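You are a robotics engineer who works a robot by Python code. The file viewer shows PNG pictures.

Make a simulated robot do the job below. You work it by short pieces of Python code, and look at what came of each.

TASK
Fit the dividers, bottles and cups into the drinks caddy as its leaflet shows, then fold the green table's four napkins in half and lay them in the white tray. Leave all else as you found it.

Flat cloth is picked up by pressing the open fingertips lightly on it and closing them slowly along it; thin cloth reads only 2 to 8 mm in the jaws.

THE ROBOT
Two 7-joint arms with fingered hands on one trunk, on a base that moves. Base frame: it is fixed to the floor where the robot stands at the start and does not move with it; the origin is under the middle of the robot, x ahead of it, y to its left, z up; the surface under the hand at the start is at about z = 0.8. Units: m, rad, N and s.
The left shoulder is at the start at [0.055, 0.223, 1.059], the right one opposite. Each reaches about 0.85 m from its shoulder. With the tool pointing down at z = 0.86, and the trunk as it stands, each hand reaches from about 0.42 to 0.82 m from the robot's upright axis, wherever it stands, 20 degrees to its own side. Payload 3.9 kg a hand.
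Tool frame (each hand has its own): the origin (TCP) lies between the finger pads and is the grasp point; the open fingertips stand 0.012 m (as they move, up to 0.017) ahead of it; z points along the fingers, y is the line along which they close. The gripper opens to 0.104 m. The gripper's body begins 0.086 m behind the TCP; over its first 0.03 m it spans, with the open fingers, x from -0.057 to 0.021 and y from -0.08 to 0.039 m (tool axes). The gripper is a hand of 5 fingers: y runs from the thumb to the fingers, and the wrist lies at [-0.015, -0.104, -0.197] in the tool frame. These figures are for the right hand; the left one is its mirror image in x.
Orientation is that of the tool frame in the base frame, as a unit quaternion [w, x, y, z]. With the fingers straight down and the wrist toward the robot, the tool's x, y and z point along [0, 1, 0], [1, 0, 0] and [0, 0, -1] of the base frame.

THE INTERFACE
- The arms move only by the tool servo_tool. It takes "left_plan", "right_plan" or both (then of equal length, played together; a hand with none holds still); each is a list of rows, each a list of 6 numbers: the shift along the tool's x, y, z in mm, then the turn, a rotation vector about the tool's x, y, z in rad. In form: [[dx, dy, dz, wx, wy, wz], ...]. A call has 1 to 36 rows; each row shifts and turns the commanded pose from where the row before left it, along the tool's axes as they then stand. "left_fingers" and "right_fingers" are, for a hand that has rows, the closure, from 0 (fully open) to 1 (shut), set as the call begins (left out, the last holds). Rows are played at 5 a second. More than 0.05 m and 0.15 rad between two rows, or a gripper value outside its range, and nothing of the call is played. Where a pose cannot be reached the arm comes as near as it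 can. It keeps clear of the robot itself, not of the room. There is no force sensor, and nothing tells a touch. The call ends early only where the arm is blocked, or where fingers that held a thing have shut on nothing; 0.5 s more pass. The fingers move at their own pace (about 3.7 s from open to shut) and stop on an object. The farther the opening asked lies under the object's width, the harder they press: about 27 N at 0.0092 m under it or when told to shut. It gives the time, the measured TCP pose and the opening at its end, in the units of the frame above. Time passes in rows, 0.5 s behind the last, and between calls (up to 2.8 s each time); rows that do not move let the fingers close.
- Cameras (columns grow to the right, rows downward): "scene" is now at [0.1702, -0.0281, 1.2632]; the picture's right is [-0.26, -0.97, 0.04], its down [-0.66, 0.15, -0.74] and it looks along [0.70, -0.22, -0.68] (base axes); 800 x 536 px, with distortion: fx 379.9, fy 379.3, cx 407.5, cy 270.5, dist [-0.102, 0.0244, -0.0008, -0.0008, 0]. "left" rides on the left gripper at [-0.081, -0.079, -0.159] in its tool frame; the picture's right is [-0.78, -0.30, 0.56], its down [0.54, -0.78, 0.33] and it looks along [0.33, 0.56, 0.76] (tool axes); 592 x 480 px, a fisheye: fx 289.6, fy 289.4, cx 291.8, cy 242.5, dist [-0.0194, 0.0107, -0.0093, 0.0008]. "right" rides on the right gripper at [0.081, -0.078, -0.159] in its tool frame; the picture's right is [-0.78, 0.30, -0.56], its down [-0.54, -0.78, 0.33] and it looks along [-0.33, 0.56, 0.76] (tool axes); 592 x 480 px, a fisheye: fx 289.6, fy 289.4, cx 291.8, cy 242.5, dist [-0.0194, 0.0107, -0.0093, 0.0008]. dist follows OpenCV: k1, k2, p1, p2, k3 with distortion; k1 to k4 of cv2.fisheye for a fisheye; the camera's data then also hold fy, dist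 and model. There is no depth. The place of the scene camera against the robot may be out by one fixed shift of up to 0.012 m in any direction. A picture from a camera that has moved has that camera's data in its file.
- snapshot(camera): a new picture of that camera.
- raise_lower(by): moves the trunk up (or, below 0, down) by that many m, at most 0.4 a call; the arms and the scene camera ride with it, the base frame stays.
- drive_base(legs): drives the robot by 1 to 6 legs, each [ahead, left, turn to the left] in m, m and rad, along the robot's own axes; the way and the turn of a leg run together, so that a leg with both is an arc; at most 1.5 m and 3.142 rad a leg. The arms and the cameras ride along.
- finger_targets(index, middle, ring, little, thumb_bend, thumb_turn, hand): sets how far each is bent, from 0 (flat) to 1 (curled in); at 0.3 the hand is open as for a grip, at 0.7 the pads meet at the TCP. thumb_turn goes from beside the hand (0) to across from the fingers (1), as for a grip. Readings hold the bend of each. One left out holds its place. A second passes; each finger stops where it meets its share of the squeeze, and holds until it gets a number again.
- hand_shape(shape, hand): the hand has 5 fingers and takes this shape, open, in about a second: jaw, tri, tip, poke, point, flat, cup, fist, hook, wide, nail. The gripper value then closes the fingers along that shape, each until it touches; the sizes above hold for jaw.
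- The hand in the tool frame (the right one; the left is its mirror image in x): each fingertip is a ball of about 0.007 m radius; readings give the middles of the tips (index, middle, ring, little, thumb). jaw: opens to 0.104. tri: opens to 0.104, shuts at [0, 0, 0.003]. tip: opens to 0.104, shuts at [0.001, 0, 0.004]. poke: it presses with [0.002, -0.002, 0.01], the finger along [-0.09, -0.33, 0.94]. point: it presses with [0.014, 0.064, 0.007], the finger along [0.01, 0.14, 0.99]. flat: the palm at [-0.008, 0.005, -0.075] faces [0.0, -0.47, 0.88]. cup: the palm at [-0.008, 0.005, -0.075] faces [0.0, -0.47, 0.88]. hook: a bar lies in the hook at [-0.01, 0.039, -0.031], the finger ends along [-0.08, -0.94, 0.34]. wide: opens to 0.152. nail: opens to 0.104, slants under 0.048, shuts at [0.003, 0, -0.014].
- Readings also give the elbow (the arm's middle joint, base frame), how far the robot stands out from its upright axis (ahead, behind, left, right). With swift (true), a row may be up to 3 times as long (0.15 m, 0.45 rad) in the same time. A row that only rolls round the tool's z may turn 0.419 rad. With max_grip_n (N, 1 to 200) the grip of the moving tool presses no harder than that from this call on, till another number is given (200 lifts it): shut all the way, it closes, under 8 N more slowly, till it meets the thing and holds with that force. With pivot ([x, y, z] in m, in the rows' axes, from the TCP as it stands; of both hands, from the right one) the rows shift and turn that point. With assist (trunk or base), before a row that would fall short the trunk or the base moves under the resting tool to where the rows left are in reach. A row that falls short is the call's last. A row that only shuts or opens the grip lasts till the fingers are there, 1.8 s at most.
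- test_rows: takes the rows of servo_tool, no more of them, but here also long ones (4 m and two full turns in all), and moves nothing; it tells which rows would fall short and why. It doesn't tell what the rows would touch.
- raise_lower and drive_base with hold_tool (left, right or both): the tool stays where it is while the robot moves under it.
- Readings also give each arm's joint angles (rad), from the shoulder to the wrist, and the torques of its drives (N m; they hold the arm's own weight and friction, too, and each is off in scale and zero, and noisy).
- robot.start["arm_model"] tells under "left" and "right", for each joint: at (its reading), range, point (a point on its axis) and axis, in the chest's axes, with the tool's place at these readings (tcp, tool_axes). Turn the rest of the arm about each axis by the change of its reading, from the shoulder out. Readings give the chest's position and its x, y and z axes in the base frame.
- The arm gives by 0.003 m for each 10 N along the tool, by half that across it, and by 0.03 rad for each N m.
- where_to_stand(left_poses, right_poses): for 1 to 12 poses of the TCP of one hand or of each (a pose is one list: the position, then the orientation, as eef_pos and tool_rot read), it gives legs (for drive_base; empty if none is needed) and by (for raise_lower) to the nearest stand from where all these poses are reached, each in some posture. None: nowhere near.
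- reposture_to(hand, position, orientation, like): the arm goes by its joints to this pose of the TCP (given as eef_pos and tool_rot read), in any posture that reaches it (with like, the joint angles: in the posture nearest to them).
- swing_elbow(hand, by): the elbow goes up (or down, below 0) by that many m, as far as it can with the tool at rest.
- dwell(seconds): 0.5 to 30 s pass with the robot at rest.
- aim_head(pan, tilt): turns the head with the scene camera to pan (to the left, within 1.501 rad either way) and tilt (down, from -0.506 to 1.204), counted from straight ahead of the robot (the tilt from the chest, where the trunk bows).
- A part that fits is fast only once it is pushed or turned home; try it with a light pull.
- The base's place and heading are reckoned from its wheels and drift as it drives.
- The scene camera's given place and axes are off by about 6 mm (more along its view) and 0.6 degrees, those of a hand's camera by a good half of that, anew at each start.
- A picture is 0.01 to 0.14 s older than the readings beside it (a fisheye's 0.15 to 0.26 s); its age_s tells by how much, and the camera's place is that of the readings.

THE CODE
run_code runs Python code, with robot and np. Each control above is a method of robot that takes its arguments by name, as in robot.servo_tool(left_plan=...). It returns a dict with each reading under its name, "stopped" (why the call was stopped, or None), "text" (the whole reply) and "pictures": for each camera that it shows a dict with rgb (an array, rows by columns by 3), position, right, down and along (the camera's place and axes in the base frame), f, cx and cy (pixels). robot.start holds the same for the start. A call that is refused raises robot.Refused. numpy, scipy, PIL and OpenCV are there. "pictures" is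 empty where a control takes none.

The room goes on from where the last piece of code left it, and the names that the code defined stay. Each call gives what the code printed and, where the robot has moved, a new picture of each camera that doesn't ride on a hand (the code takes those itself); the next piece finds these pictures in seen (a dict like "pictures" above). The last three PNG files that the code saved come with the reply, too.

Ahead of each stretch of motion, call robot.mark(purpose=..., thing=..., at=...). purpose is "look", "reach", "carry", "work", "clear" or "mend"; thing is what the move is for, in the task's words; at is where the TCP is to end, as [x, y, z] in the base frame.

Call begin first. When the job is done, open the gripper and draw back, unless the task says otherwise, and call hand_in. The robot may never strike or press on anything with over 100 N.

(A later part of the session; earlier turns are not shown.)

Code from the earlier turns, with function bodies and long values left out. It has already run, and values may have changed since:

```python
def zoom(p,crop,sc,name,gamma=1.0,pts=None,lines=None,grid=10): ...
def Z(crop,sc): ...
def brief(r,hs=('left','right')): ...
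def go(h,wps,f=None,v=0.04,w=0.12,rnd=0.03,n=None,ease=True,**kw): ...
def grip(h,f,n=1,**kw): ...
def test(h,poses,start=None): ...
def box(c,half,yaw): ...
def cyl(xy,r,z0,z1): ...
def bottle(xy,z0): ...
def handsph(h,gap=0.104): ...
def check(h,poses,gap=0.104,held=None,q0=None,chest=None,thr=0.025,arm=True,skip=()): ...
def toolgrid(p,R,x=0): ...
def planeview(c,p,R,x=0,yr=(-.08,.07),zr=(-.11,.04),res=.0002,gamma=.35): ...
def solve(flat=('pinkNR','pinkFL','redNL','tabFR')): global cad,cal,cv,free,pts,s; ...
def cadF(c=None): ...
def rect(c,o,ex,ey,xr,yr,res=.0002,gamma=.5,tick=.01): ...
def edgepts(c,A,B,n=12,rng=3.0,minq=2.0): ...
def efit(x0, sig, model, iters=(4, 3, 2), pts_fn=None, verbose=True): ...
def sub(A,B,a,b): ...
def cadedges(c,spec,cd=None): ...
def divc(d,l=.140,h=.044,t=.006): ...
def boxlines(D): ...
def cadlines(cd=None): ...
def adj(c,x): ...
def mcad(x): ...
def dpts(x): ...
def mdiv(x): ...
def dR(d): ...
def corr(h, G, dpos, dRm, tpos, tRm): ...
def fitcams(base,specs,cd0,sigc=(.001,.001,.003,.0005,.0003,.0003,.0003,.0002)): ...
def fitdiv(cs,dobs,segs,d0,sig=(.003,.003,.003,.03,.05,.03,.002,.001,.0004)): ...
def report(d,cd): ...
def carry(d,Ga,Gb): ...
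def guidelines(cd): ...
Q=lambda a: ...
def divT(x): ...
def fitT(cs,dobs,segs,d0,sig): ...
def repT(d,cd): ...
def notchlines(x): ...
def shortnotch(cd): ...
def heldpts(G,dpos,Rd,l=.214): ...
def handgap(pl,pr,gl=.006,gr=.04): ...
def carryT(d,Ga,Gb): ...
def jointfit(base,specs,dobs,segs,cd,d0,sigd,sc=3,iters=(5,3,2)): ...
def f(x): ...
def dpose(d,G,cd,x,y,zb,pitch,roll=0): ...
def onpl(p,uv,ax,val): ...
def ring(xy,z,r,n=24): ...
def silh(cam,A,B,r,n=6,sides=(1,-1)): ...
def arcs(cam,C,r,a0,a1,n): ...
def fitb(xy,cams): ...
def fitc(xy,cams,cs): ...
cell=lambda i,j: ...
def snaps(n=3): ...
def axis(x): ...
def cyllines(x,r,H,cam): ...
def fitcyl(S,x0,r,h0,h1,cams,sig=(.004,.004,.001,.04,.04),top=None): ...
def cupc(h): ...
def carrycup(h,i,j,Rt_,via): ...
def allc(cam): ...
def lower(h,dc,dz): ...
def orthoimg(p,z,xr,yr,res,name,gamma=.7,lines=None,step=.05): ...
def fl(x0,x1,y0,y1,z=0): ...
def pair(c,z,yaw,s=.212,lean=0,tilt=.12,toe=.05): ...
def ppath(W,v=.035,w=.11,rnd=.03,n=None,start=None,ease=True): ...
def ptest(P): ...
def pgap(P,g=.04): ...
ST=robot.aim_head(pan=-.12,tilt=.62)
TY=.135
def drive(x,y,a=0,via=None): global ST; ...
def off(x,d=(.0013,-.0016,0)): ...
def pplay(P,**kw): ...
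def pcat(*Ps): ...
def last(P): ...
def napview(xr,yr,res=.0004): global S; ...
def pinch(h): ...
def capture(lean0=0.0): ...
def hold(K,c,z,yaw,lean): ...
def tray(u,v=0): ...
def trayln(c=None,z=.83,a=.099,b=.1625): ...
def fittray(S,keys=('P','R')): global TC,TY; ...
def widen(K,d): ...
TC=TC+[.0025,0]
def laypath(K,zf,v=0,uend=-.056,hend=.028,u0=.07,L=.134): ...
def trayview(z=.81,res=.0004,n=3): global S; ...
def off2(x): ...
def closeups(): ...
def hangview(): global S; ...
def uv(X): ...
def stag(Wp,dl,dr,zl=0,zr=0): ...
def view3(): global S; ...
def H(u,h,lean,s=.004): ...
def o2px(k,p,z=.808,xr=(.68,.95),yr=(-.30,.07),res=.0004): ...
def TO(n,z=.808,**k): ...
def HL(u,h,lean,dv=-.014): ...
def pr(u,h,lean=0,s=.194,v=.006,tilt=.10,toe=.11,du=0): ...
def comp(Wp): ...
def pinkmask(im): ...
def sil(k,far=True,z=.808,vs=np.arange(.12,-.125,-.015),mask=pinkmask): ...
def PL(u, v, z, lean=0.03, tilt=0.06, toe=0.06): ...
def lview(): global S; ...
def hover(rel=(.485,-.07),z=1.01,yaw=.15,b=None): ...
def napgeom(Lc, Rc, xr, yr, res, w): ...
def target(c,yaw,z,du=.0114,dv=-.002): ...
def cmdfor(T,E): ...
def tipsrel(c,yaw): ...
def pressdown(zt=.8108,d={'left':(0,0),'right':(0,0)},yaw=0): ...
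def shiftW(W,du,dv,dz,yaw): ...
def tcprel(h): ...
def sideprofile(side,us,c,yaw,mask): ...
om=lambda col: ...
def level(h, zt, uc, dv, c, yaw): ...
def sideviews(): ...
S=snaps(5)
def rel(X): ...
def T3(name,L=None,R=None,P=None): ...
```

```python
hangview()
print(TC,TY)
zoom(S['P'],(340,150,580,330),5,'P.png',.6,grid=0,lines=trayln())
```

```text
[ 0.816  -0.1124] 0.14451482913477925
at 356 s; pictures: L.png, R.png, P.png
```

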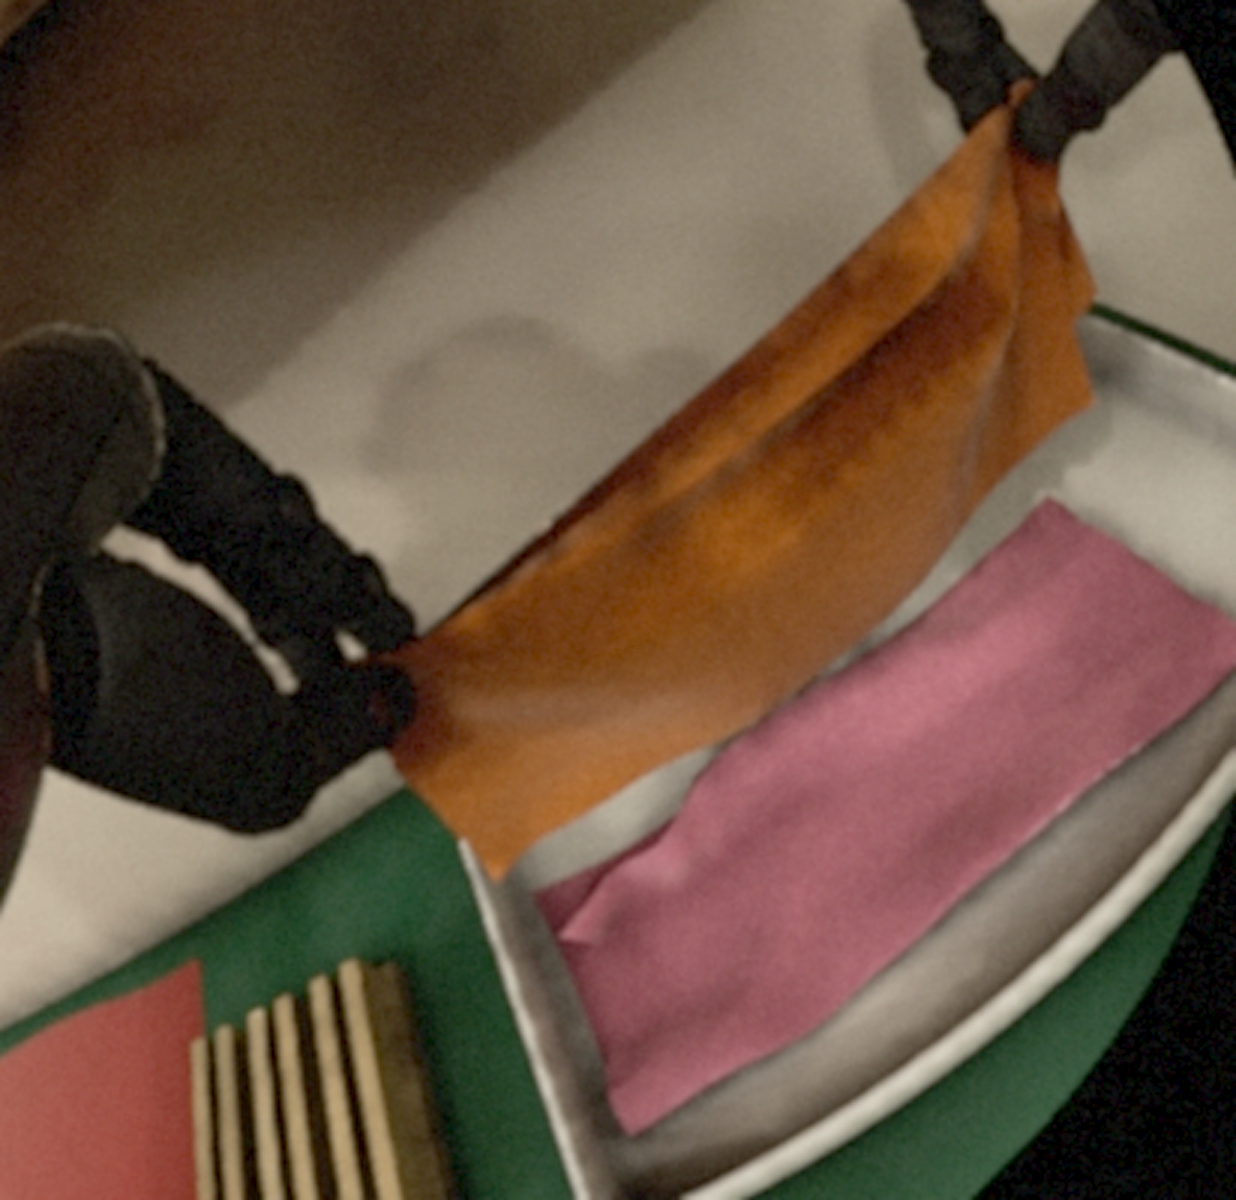

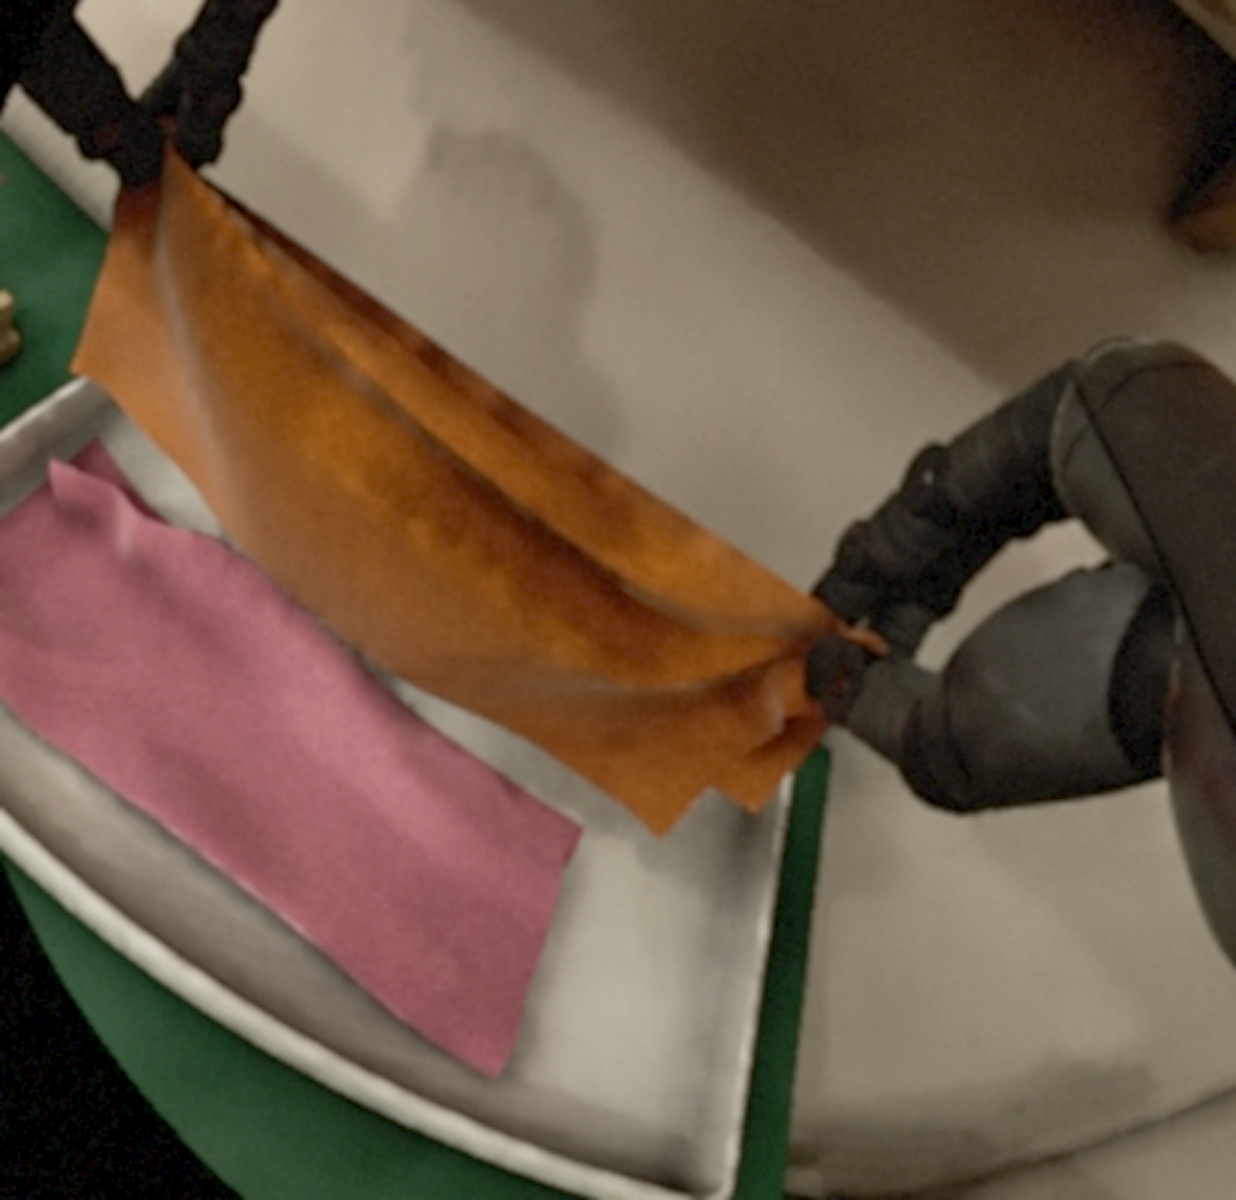

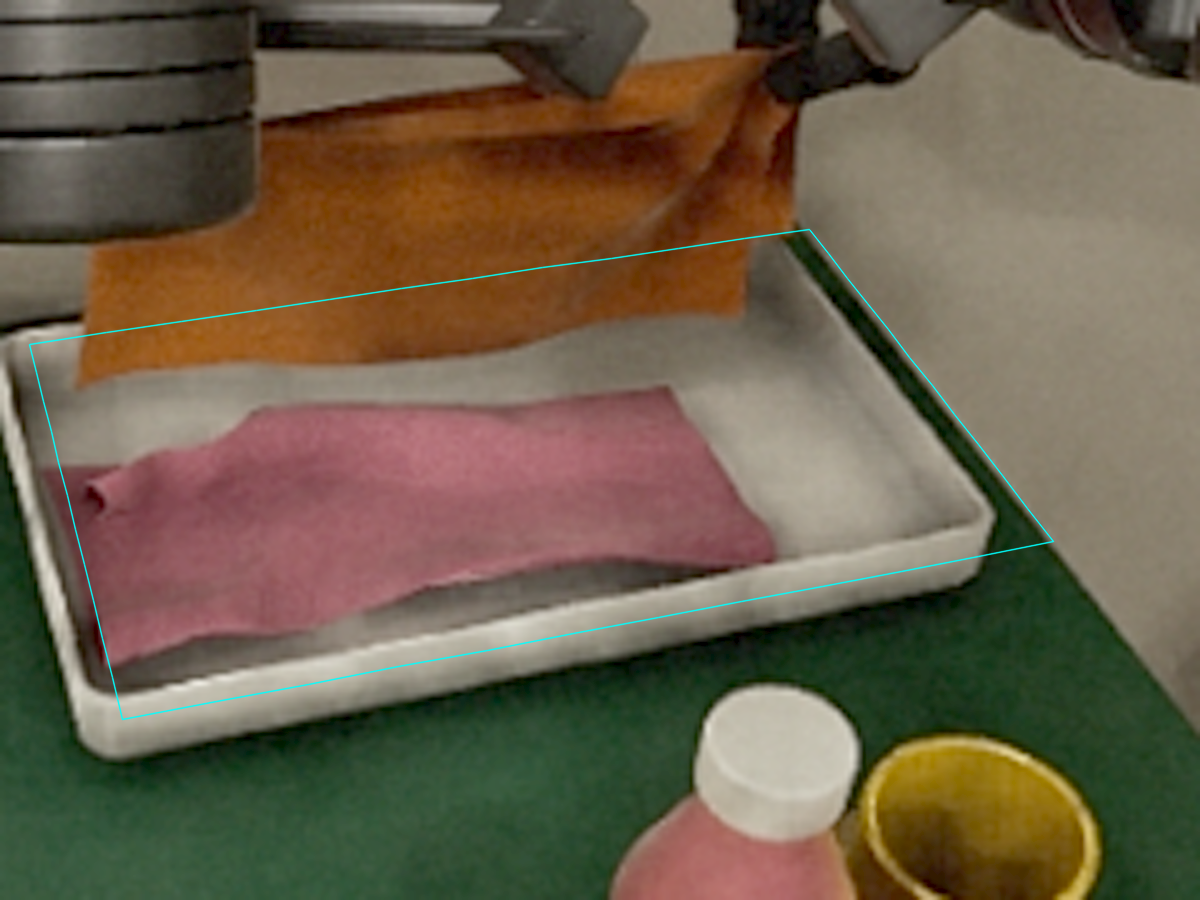

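```python
TCold=TC.copy(); TYold=TY
TC=TC+[.003,.014]
fittray(S); TC=TC+[.0025,0]
zoom(S['P'],(320,150,560,330),5,'P.png',.6,grid=0,lines=trayln())
zoom(S['R'],(0,80,412,480),3,'R.png',.6,grid=0,lines=trayln())
zoom(S['L'],(180,80,592,480),3,'L.png',.6,grid=0,lines=trayln())
print(TC-TCold,TY-TYold)
```

```text
n 24 rms 0.65
tray [ 0.8197 -0.0973  0.1592] [0.0003 0.0003 0.0028]
[0.0061 0.0152] 0.014718651713258368
at 356 s; pictures: P.png, R.png, L.png
```

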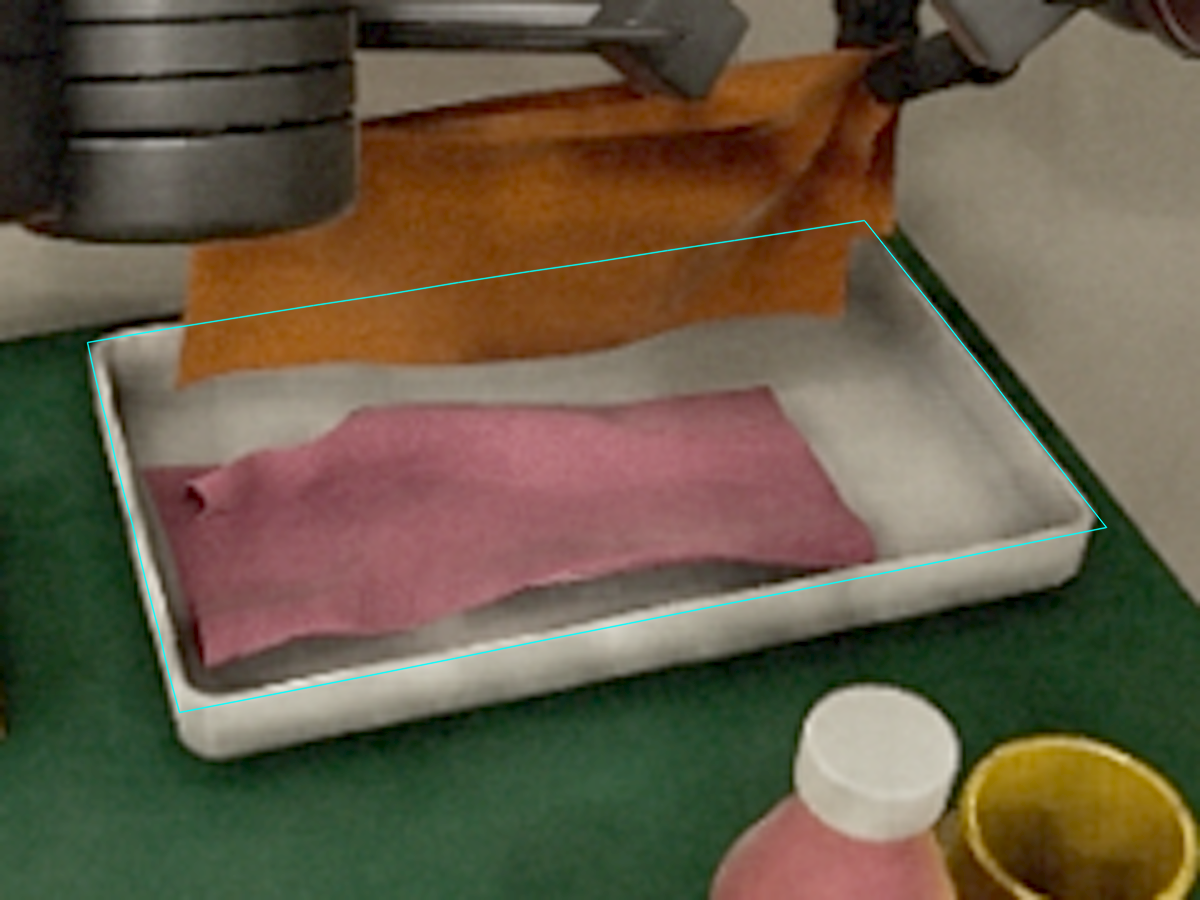

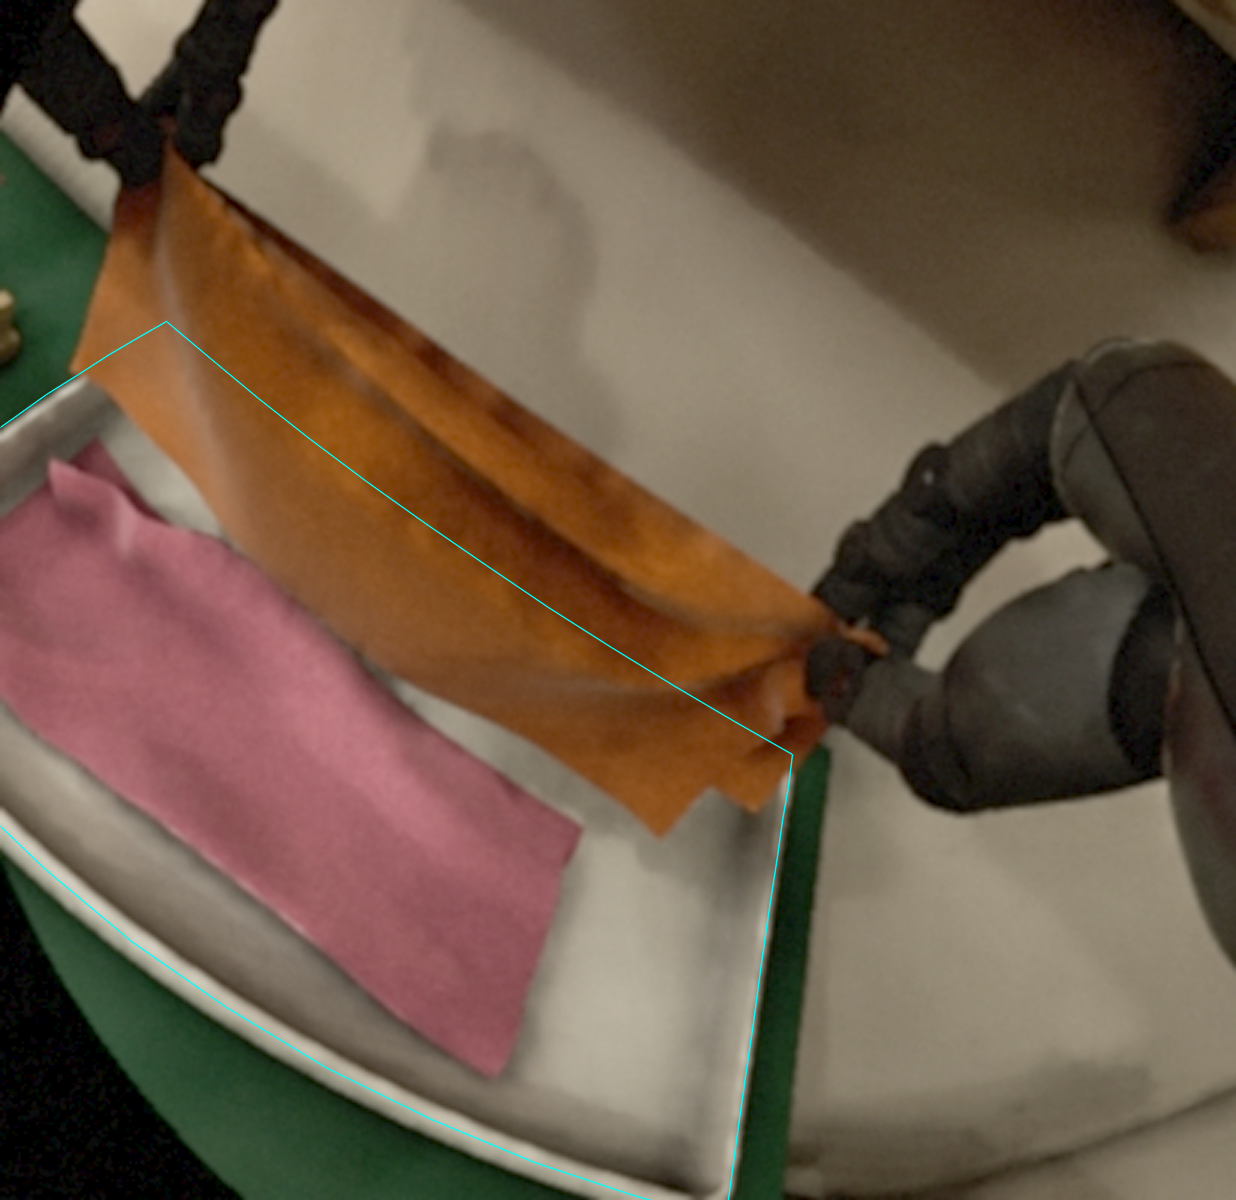

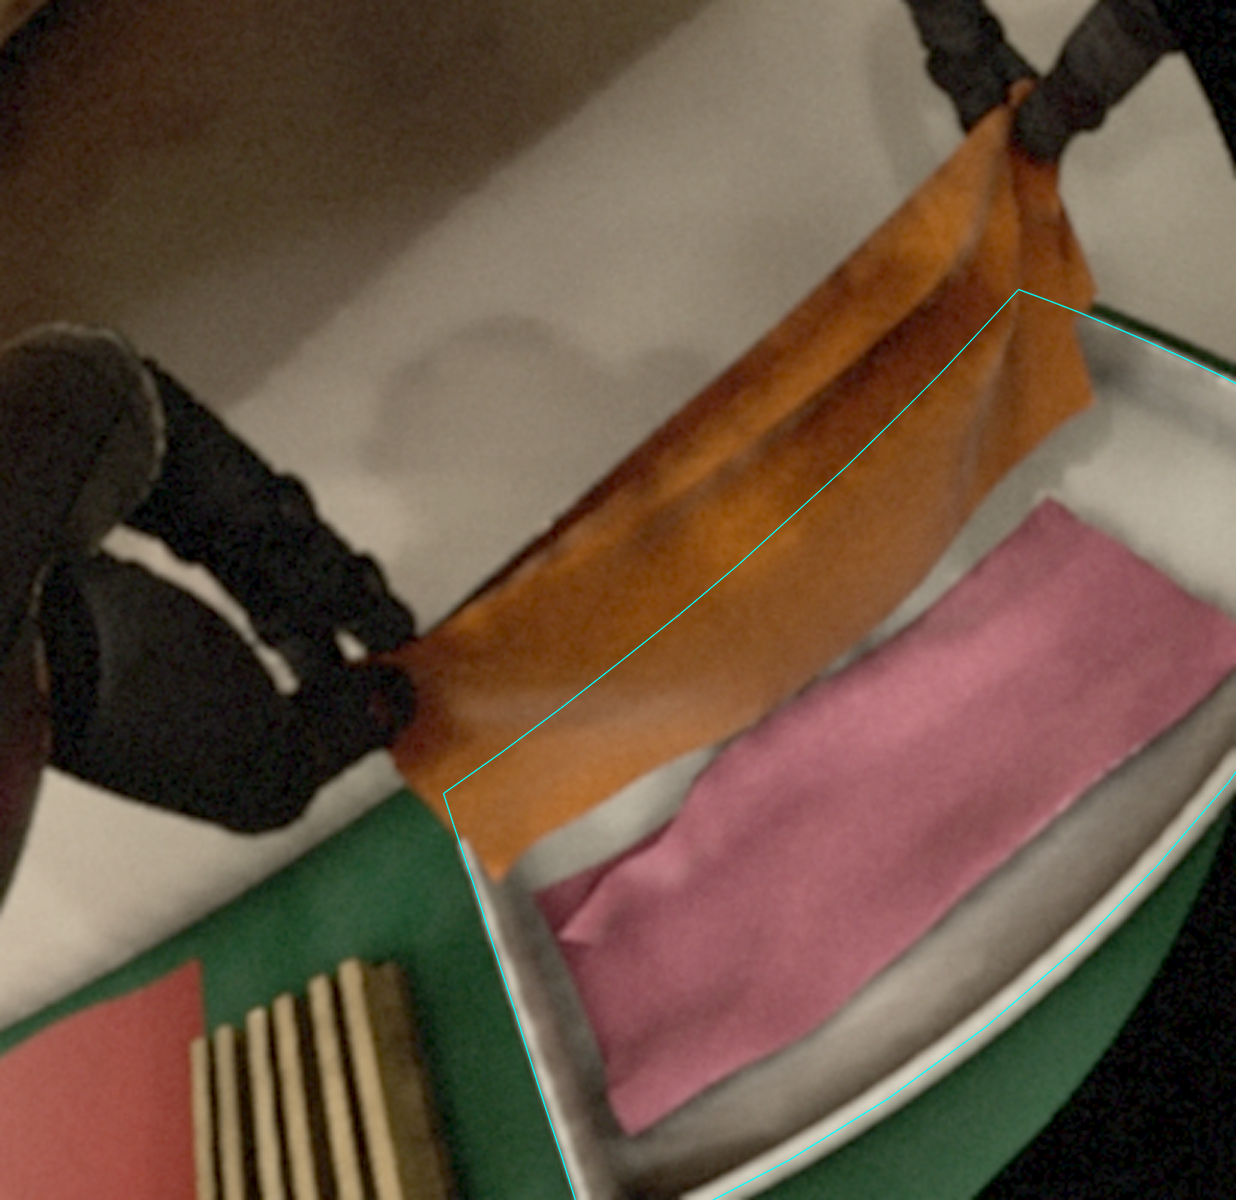

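```python
K,c0,y0=capture(.5)
def laypath2(K,zf,v,L=.112,u0=.06,uend=-.036,hend=.024,lend=.35):
    W0=hold(K,tray(u0,v),zf+L+.012,TY,.55)
    Wl=[hold(K,tray(u0-.026,v),zf+L-.003,TY,.5),hold(K,tray(uend+.034,v),zf+.082,TY,.44),hold(K,tray(uend+.004,v),zf+.052,TY,.38),hold(K,tray(uend-.003,v),zf+.036,TY,lend+.01),hold(K,tray(uend,v),zf+hend,TY,lend)]
    Pa=ppath([W0],v=.02); Pb=ppath(Wl,v=.014,w=.06,rnd=.012,start=W0)
    return pcat(Pa,Pb)
P=laypath2(K,.806,.003)
check('left',P['left'],gap=.016,thr=.045,skip=('table',));check('right',P['right'],gap=.016,thr=.045,skip=('table',)); t_=ptest(P); print(len(P['left']),pgap(P,.005),t_[:60])
```

```text
pinch centre [ 0.823  -0.09    0.9656] yaw 0.134 sep 0.2075
left 19 rows; close: {('shelf', 'wrist'): (0.0437, 0), ('shelf2', 'wrist'): (0.0447, 0), ('wall', 'fing'): (0.0444, 5), ('tray', 'fing'): (0.0183, 18), ('tray', 'thumb'): (0.0215, 18)} ik err 0.0000 q [ 1.8   0.18 -1.91  1.52  0.6  -1.19  1.71] elbow [0.5189 0.293  1.0764]
right 19 rows; close: {('wall', 'fing'): (0.0418, 5), ('tray', 'fing'): (0.0155, 18), ('tray', 'thumb'): (0.0153, 18)} ik err 0.0000 q [-1.13  2.33  0.89  1.61  0.59 -0.37  1.42] elbow [ 0.4212 -0.4198  1.1135]
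19 0.0251 every row is in reach
left fingertips at the last pose, as n
at 359 s; pictures: scene
```

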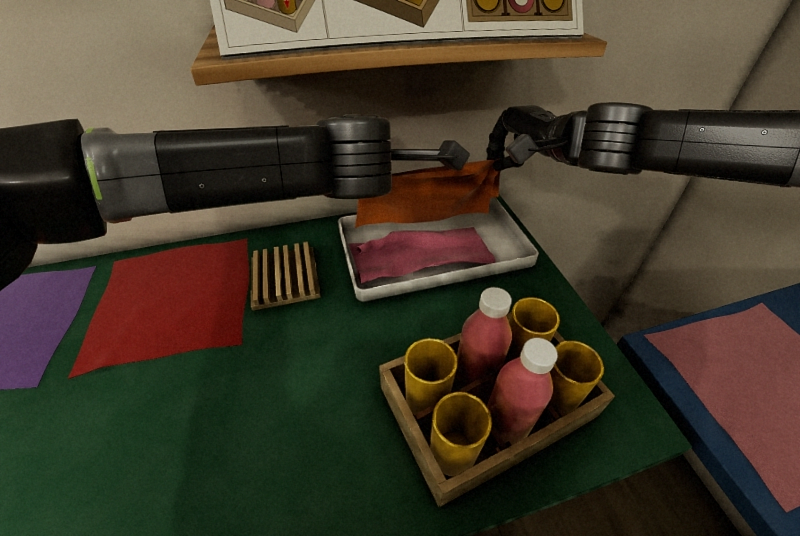

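```python
for i,(p,R) in enumerate(P['left']): print(i,uv((p+P['right'][i][0])/2).round(3),end='; ')
robot.mark(purpose='carry',thing='orange napkin',at=P['right'][-1][0].tolist())
pplay({h:P[h][:15] for h in P})
```

```text
0 [0.009 0.006 0.966]; 1 [0.02  0.005 0.959]; 2 [0.034 0.004 0.95 ]; 3 [0.048 0.003 0.942]; 4 [0.057 0.002 0.936]; 5 [0.062 0.002 0.933]; 6 [0.057 0.002 0.931]; 7 [0.048 0.002 0.925]; 8 [0.037 0.002 0.919]; 9 [0.026 0.002 0.911]; 10 [0.016 0.002 0.903]; 11 [0.006 0.002 0.895]; 12 [-0.004  0.002  0.887]; 13 [-0.013  0.002  0.877]; 14 [-0.023  0.002  0.868]; 15 [-0.031  0.002  0.858]; 16 [-0.035  0.002  0.846]; 17 [-0.035  0.002  0.837]; 18 [-0.034  0.002  0.833]; left pos [0.7871 0.0044 0.8694] err mm [ 0.4 -2.  -0.4] rot err [ 0.007 -0.003 -0.001] gap 0.0 elbow [0.516, 0.295, 1.092] 
   q [1.848, 0.188, -1.873, 1.525, 0.607, -1.215, 1.667] tq [19.09, 0.73, 4.61, -1.29, -0.96, -0.59, -0.28]
right pos [ 0.8119 -0.2047  0.8665] err mm [-0.3 -0.5 -0.1] rot err [ 0.003  0.    -0.001] gap 0.0 elbow [0.416, -0.42, 1.129] 
   q [-1.061, 2.33, 0.888, 1.618, 0.625, -0.375, 1.403] tq [16.64, 1.73, 6.62, -2.67, -0.42, -0.07, -0.02]
at 362 s; pictures: scene
```

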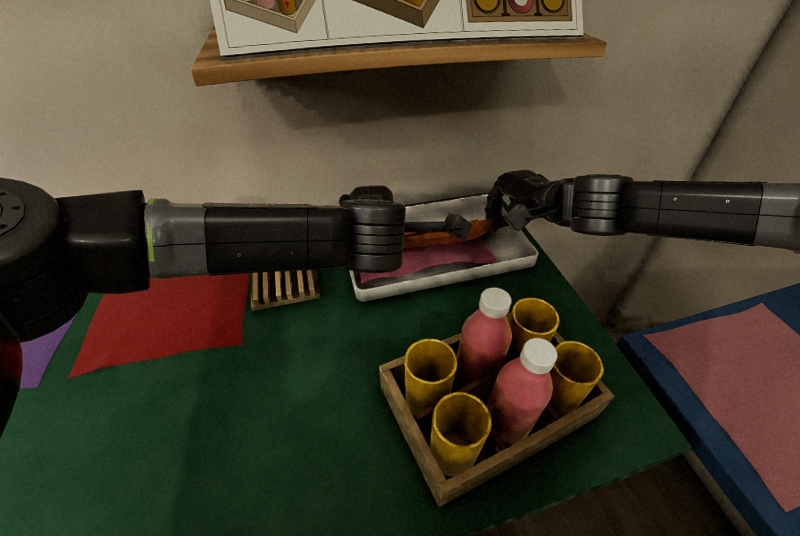

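```python
view3(); print({k:ST[k] for k in ST if 'fingertips' in k or 'gap' in k})
```

```text
{'left_finger_gap': 0.0, 'left_fingertips': [[-0.0092, -0.0002, 0.0032], [0.008, -0.0023, 0.0018], [0.025, -0.004, -0.0651], [0.0364, -0.0064, -0.0699], [-0.0024, -0.0133, 0.0018]], 'right_finger_gap': 0.0, 'right_fingertips': [[0.0093, 0.0095, 0.0055], [-0.0069, 0.005, 0.0024], [-0.025, -0.0044, -0.0658], [-0.0368, -0.0056, -0.0711], [0.0042, -0.0047, 0.0021]]}
at 364 s; pictures: L.png, R.png, P.png
```

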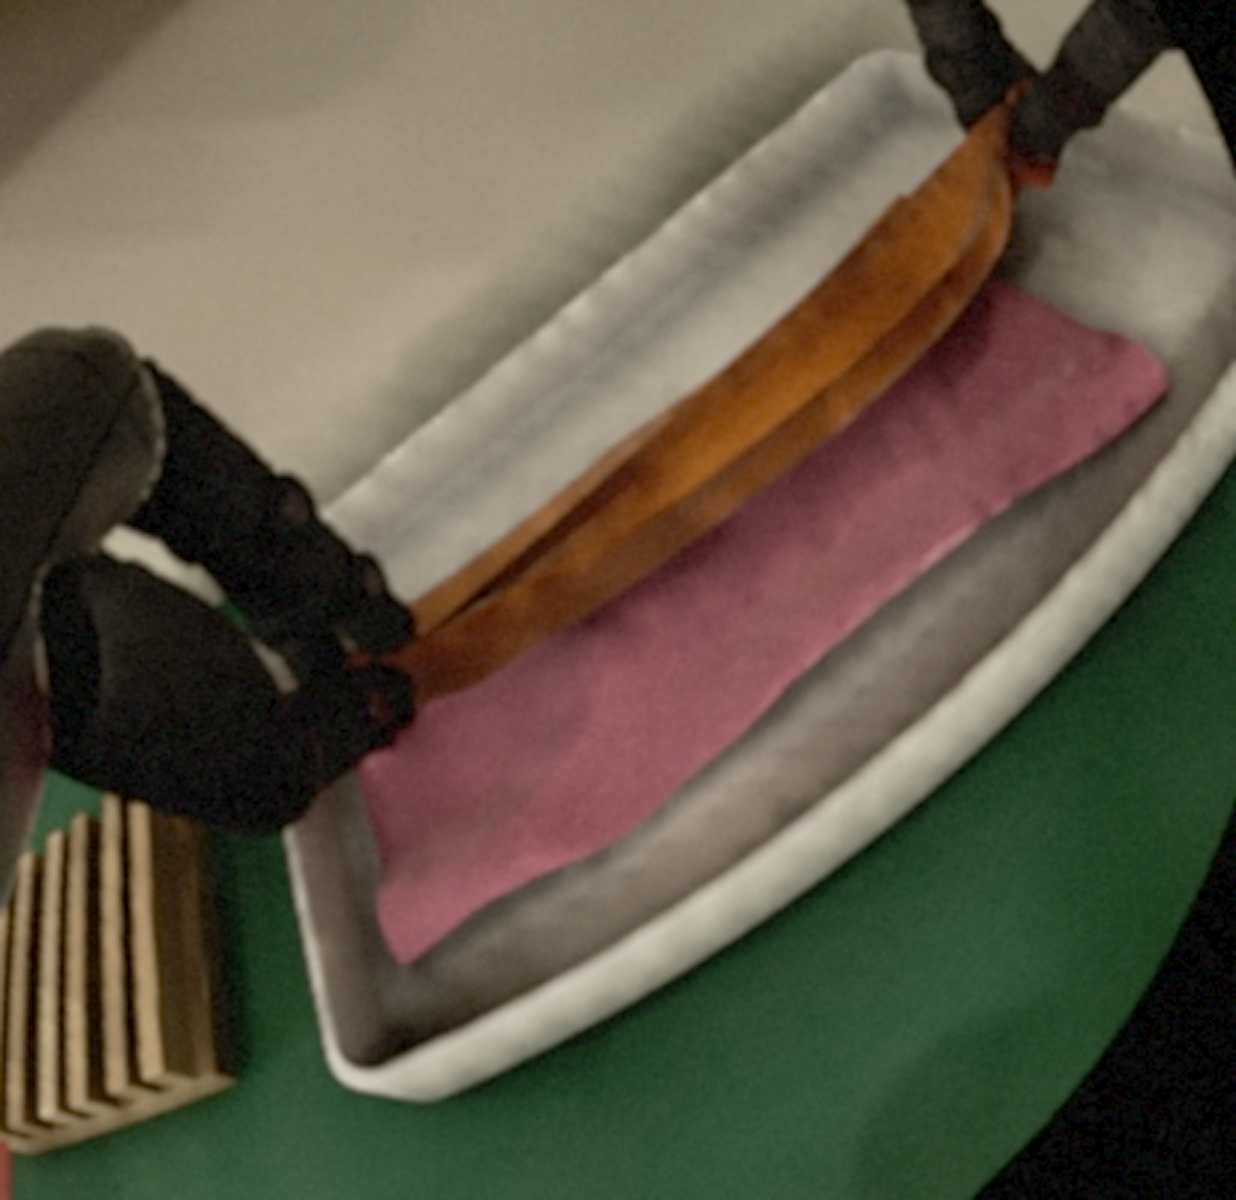

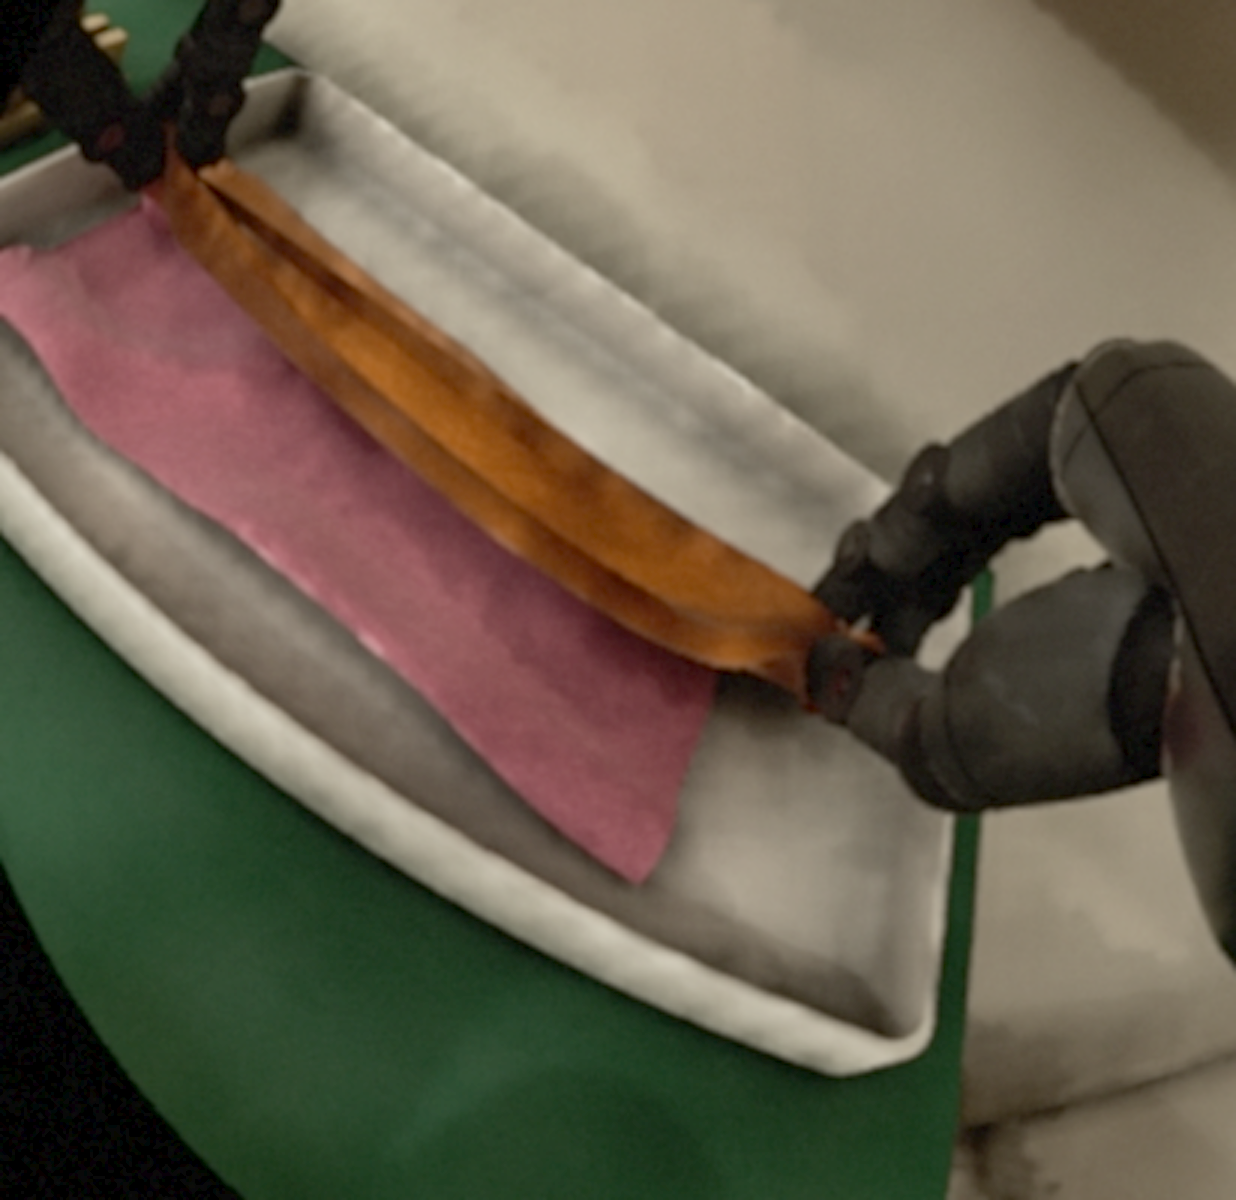

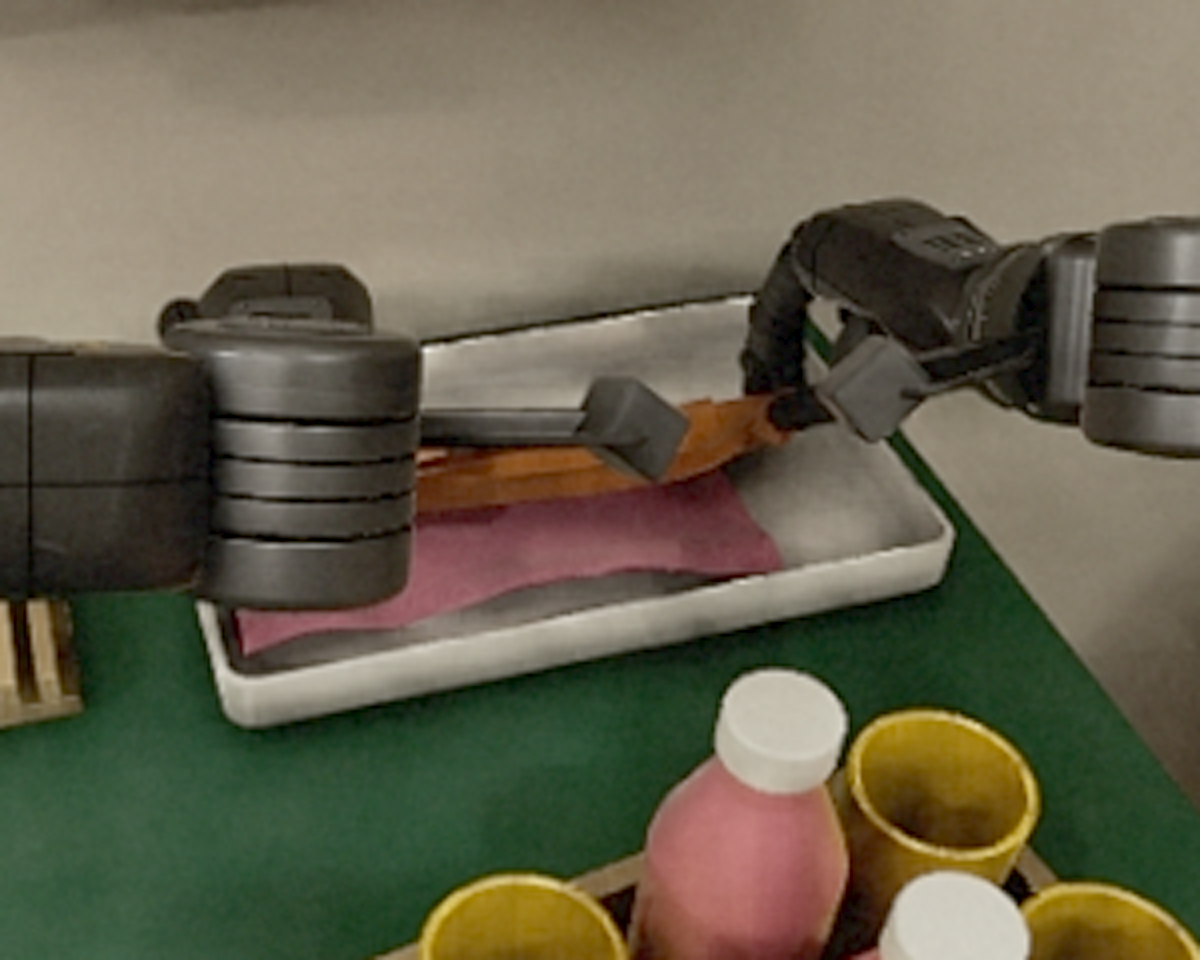

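```python
W=[hold(K,tray(-.036,.003),.852,TY,.38),hold(K,tray(-.039,.003),.84,TY,.34),hold(K,tray(-.037,.003),.829,TY,.3)]
pplay(ppath(W,v=.012,w=.06,rnd=.008))
print(uv(pinch('left')),uv(pinch('right')))
```

```text
left pos [0.7759 0.0023 0.833 ] err mm [ 0.7 -2.3 -0.1] rot err [ 0.005 -0.001 -0.003] gap 0.0 elbow [0.518, 0.293, 1.077] 
   q [1.805, 0.182, -1.883, 1.503, 0.661, -1.183, 1.662] tq [18.61, 1.68, 4.16, -0.77, -1.01, -0.66, -0.18]
right pos [ 0.8003 -0.2069  0.8301] err mm [-0.1 -0.8 -0.5] rot err [ 0.001  0.001 -0.   ] gap 0.0001 elbow [0.425, -0.41, 1.132] 
   q [-1.056, 2.375, 0.799, 1.593, 0.726, -0.346, 1.368] tq [16.04, 1.96, 5.74, -2.94, -0.39, -0.15, -0.06]
[-0.0364  0.1052  0.8288] [-0.0371 -0.1018  0.8277]
at 365 s; pictures: scene
```

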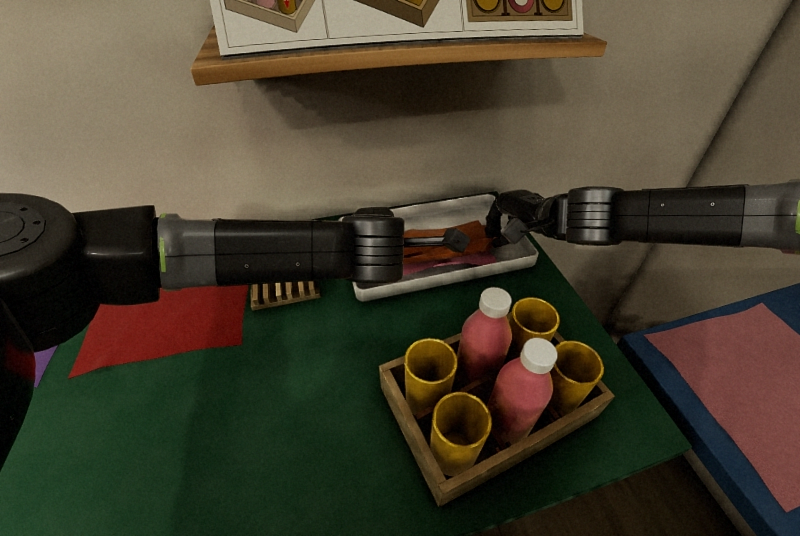

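```python
trayview(.812)
zoom(S['R'],(0,60,360,400),3,'R.png',.6,grid=0)
```

```text
at 365 s; pictures: o2.png, o1.png, R.png
```

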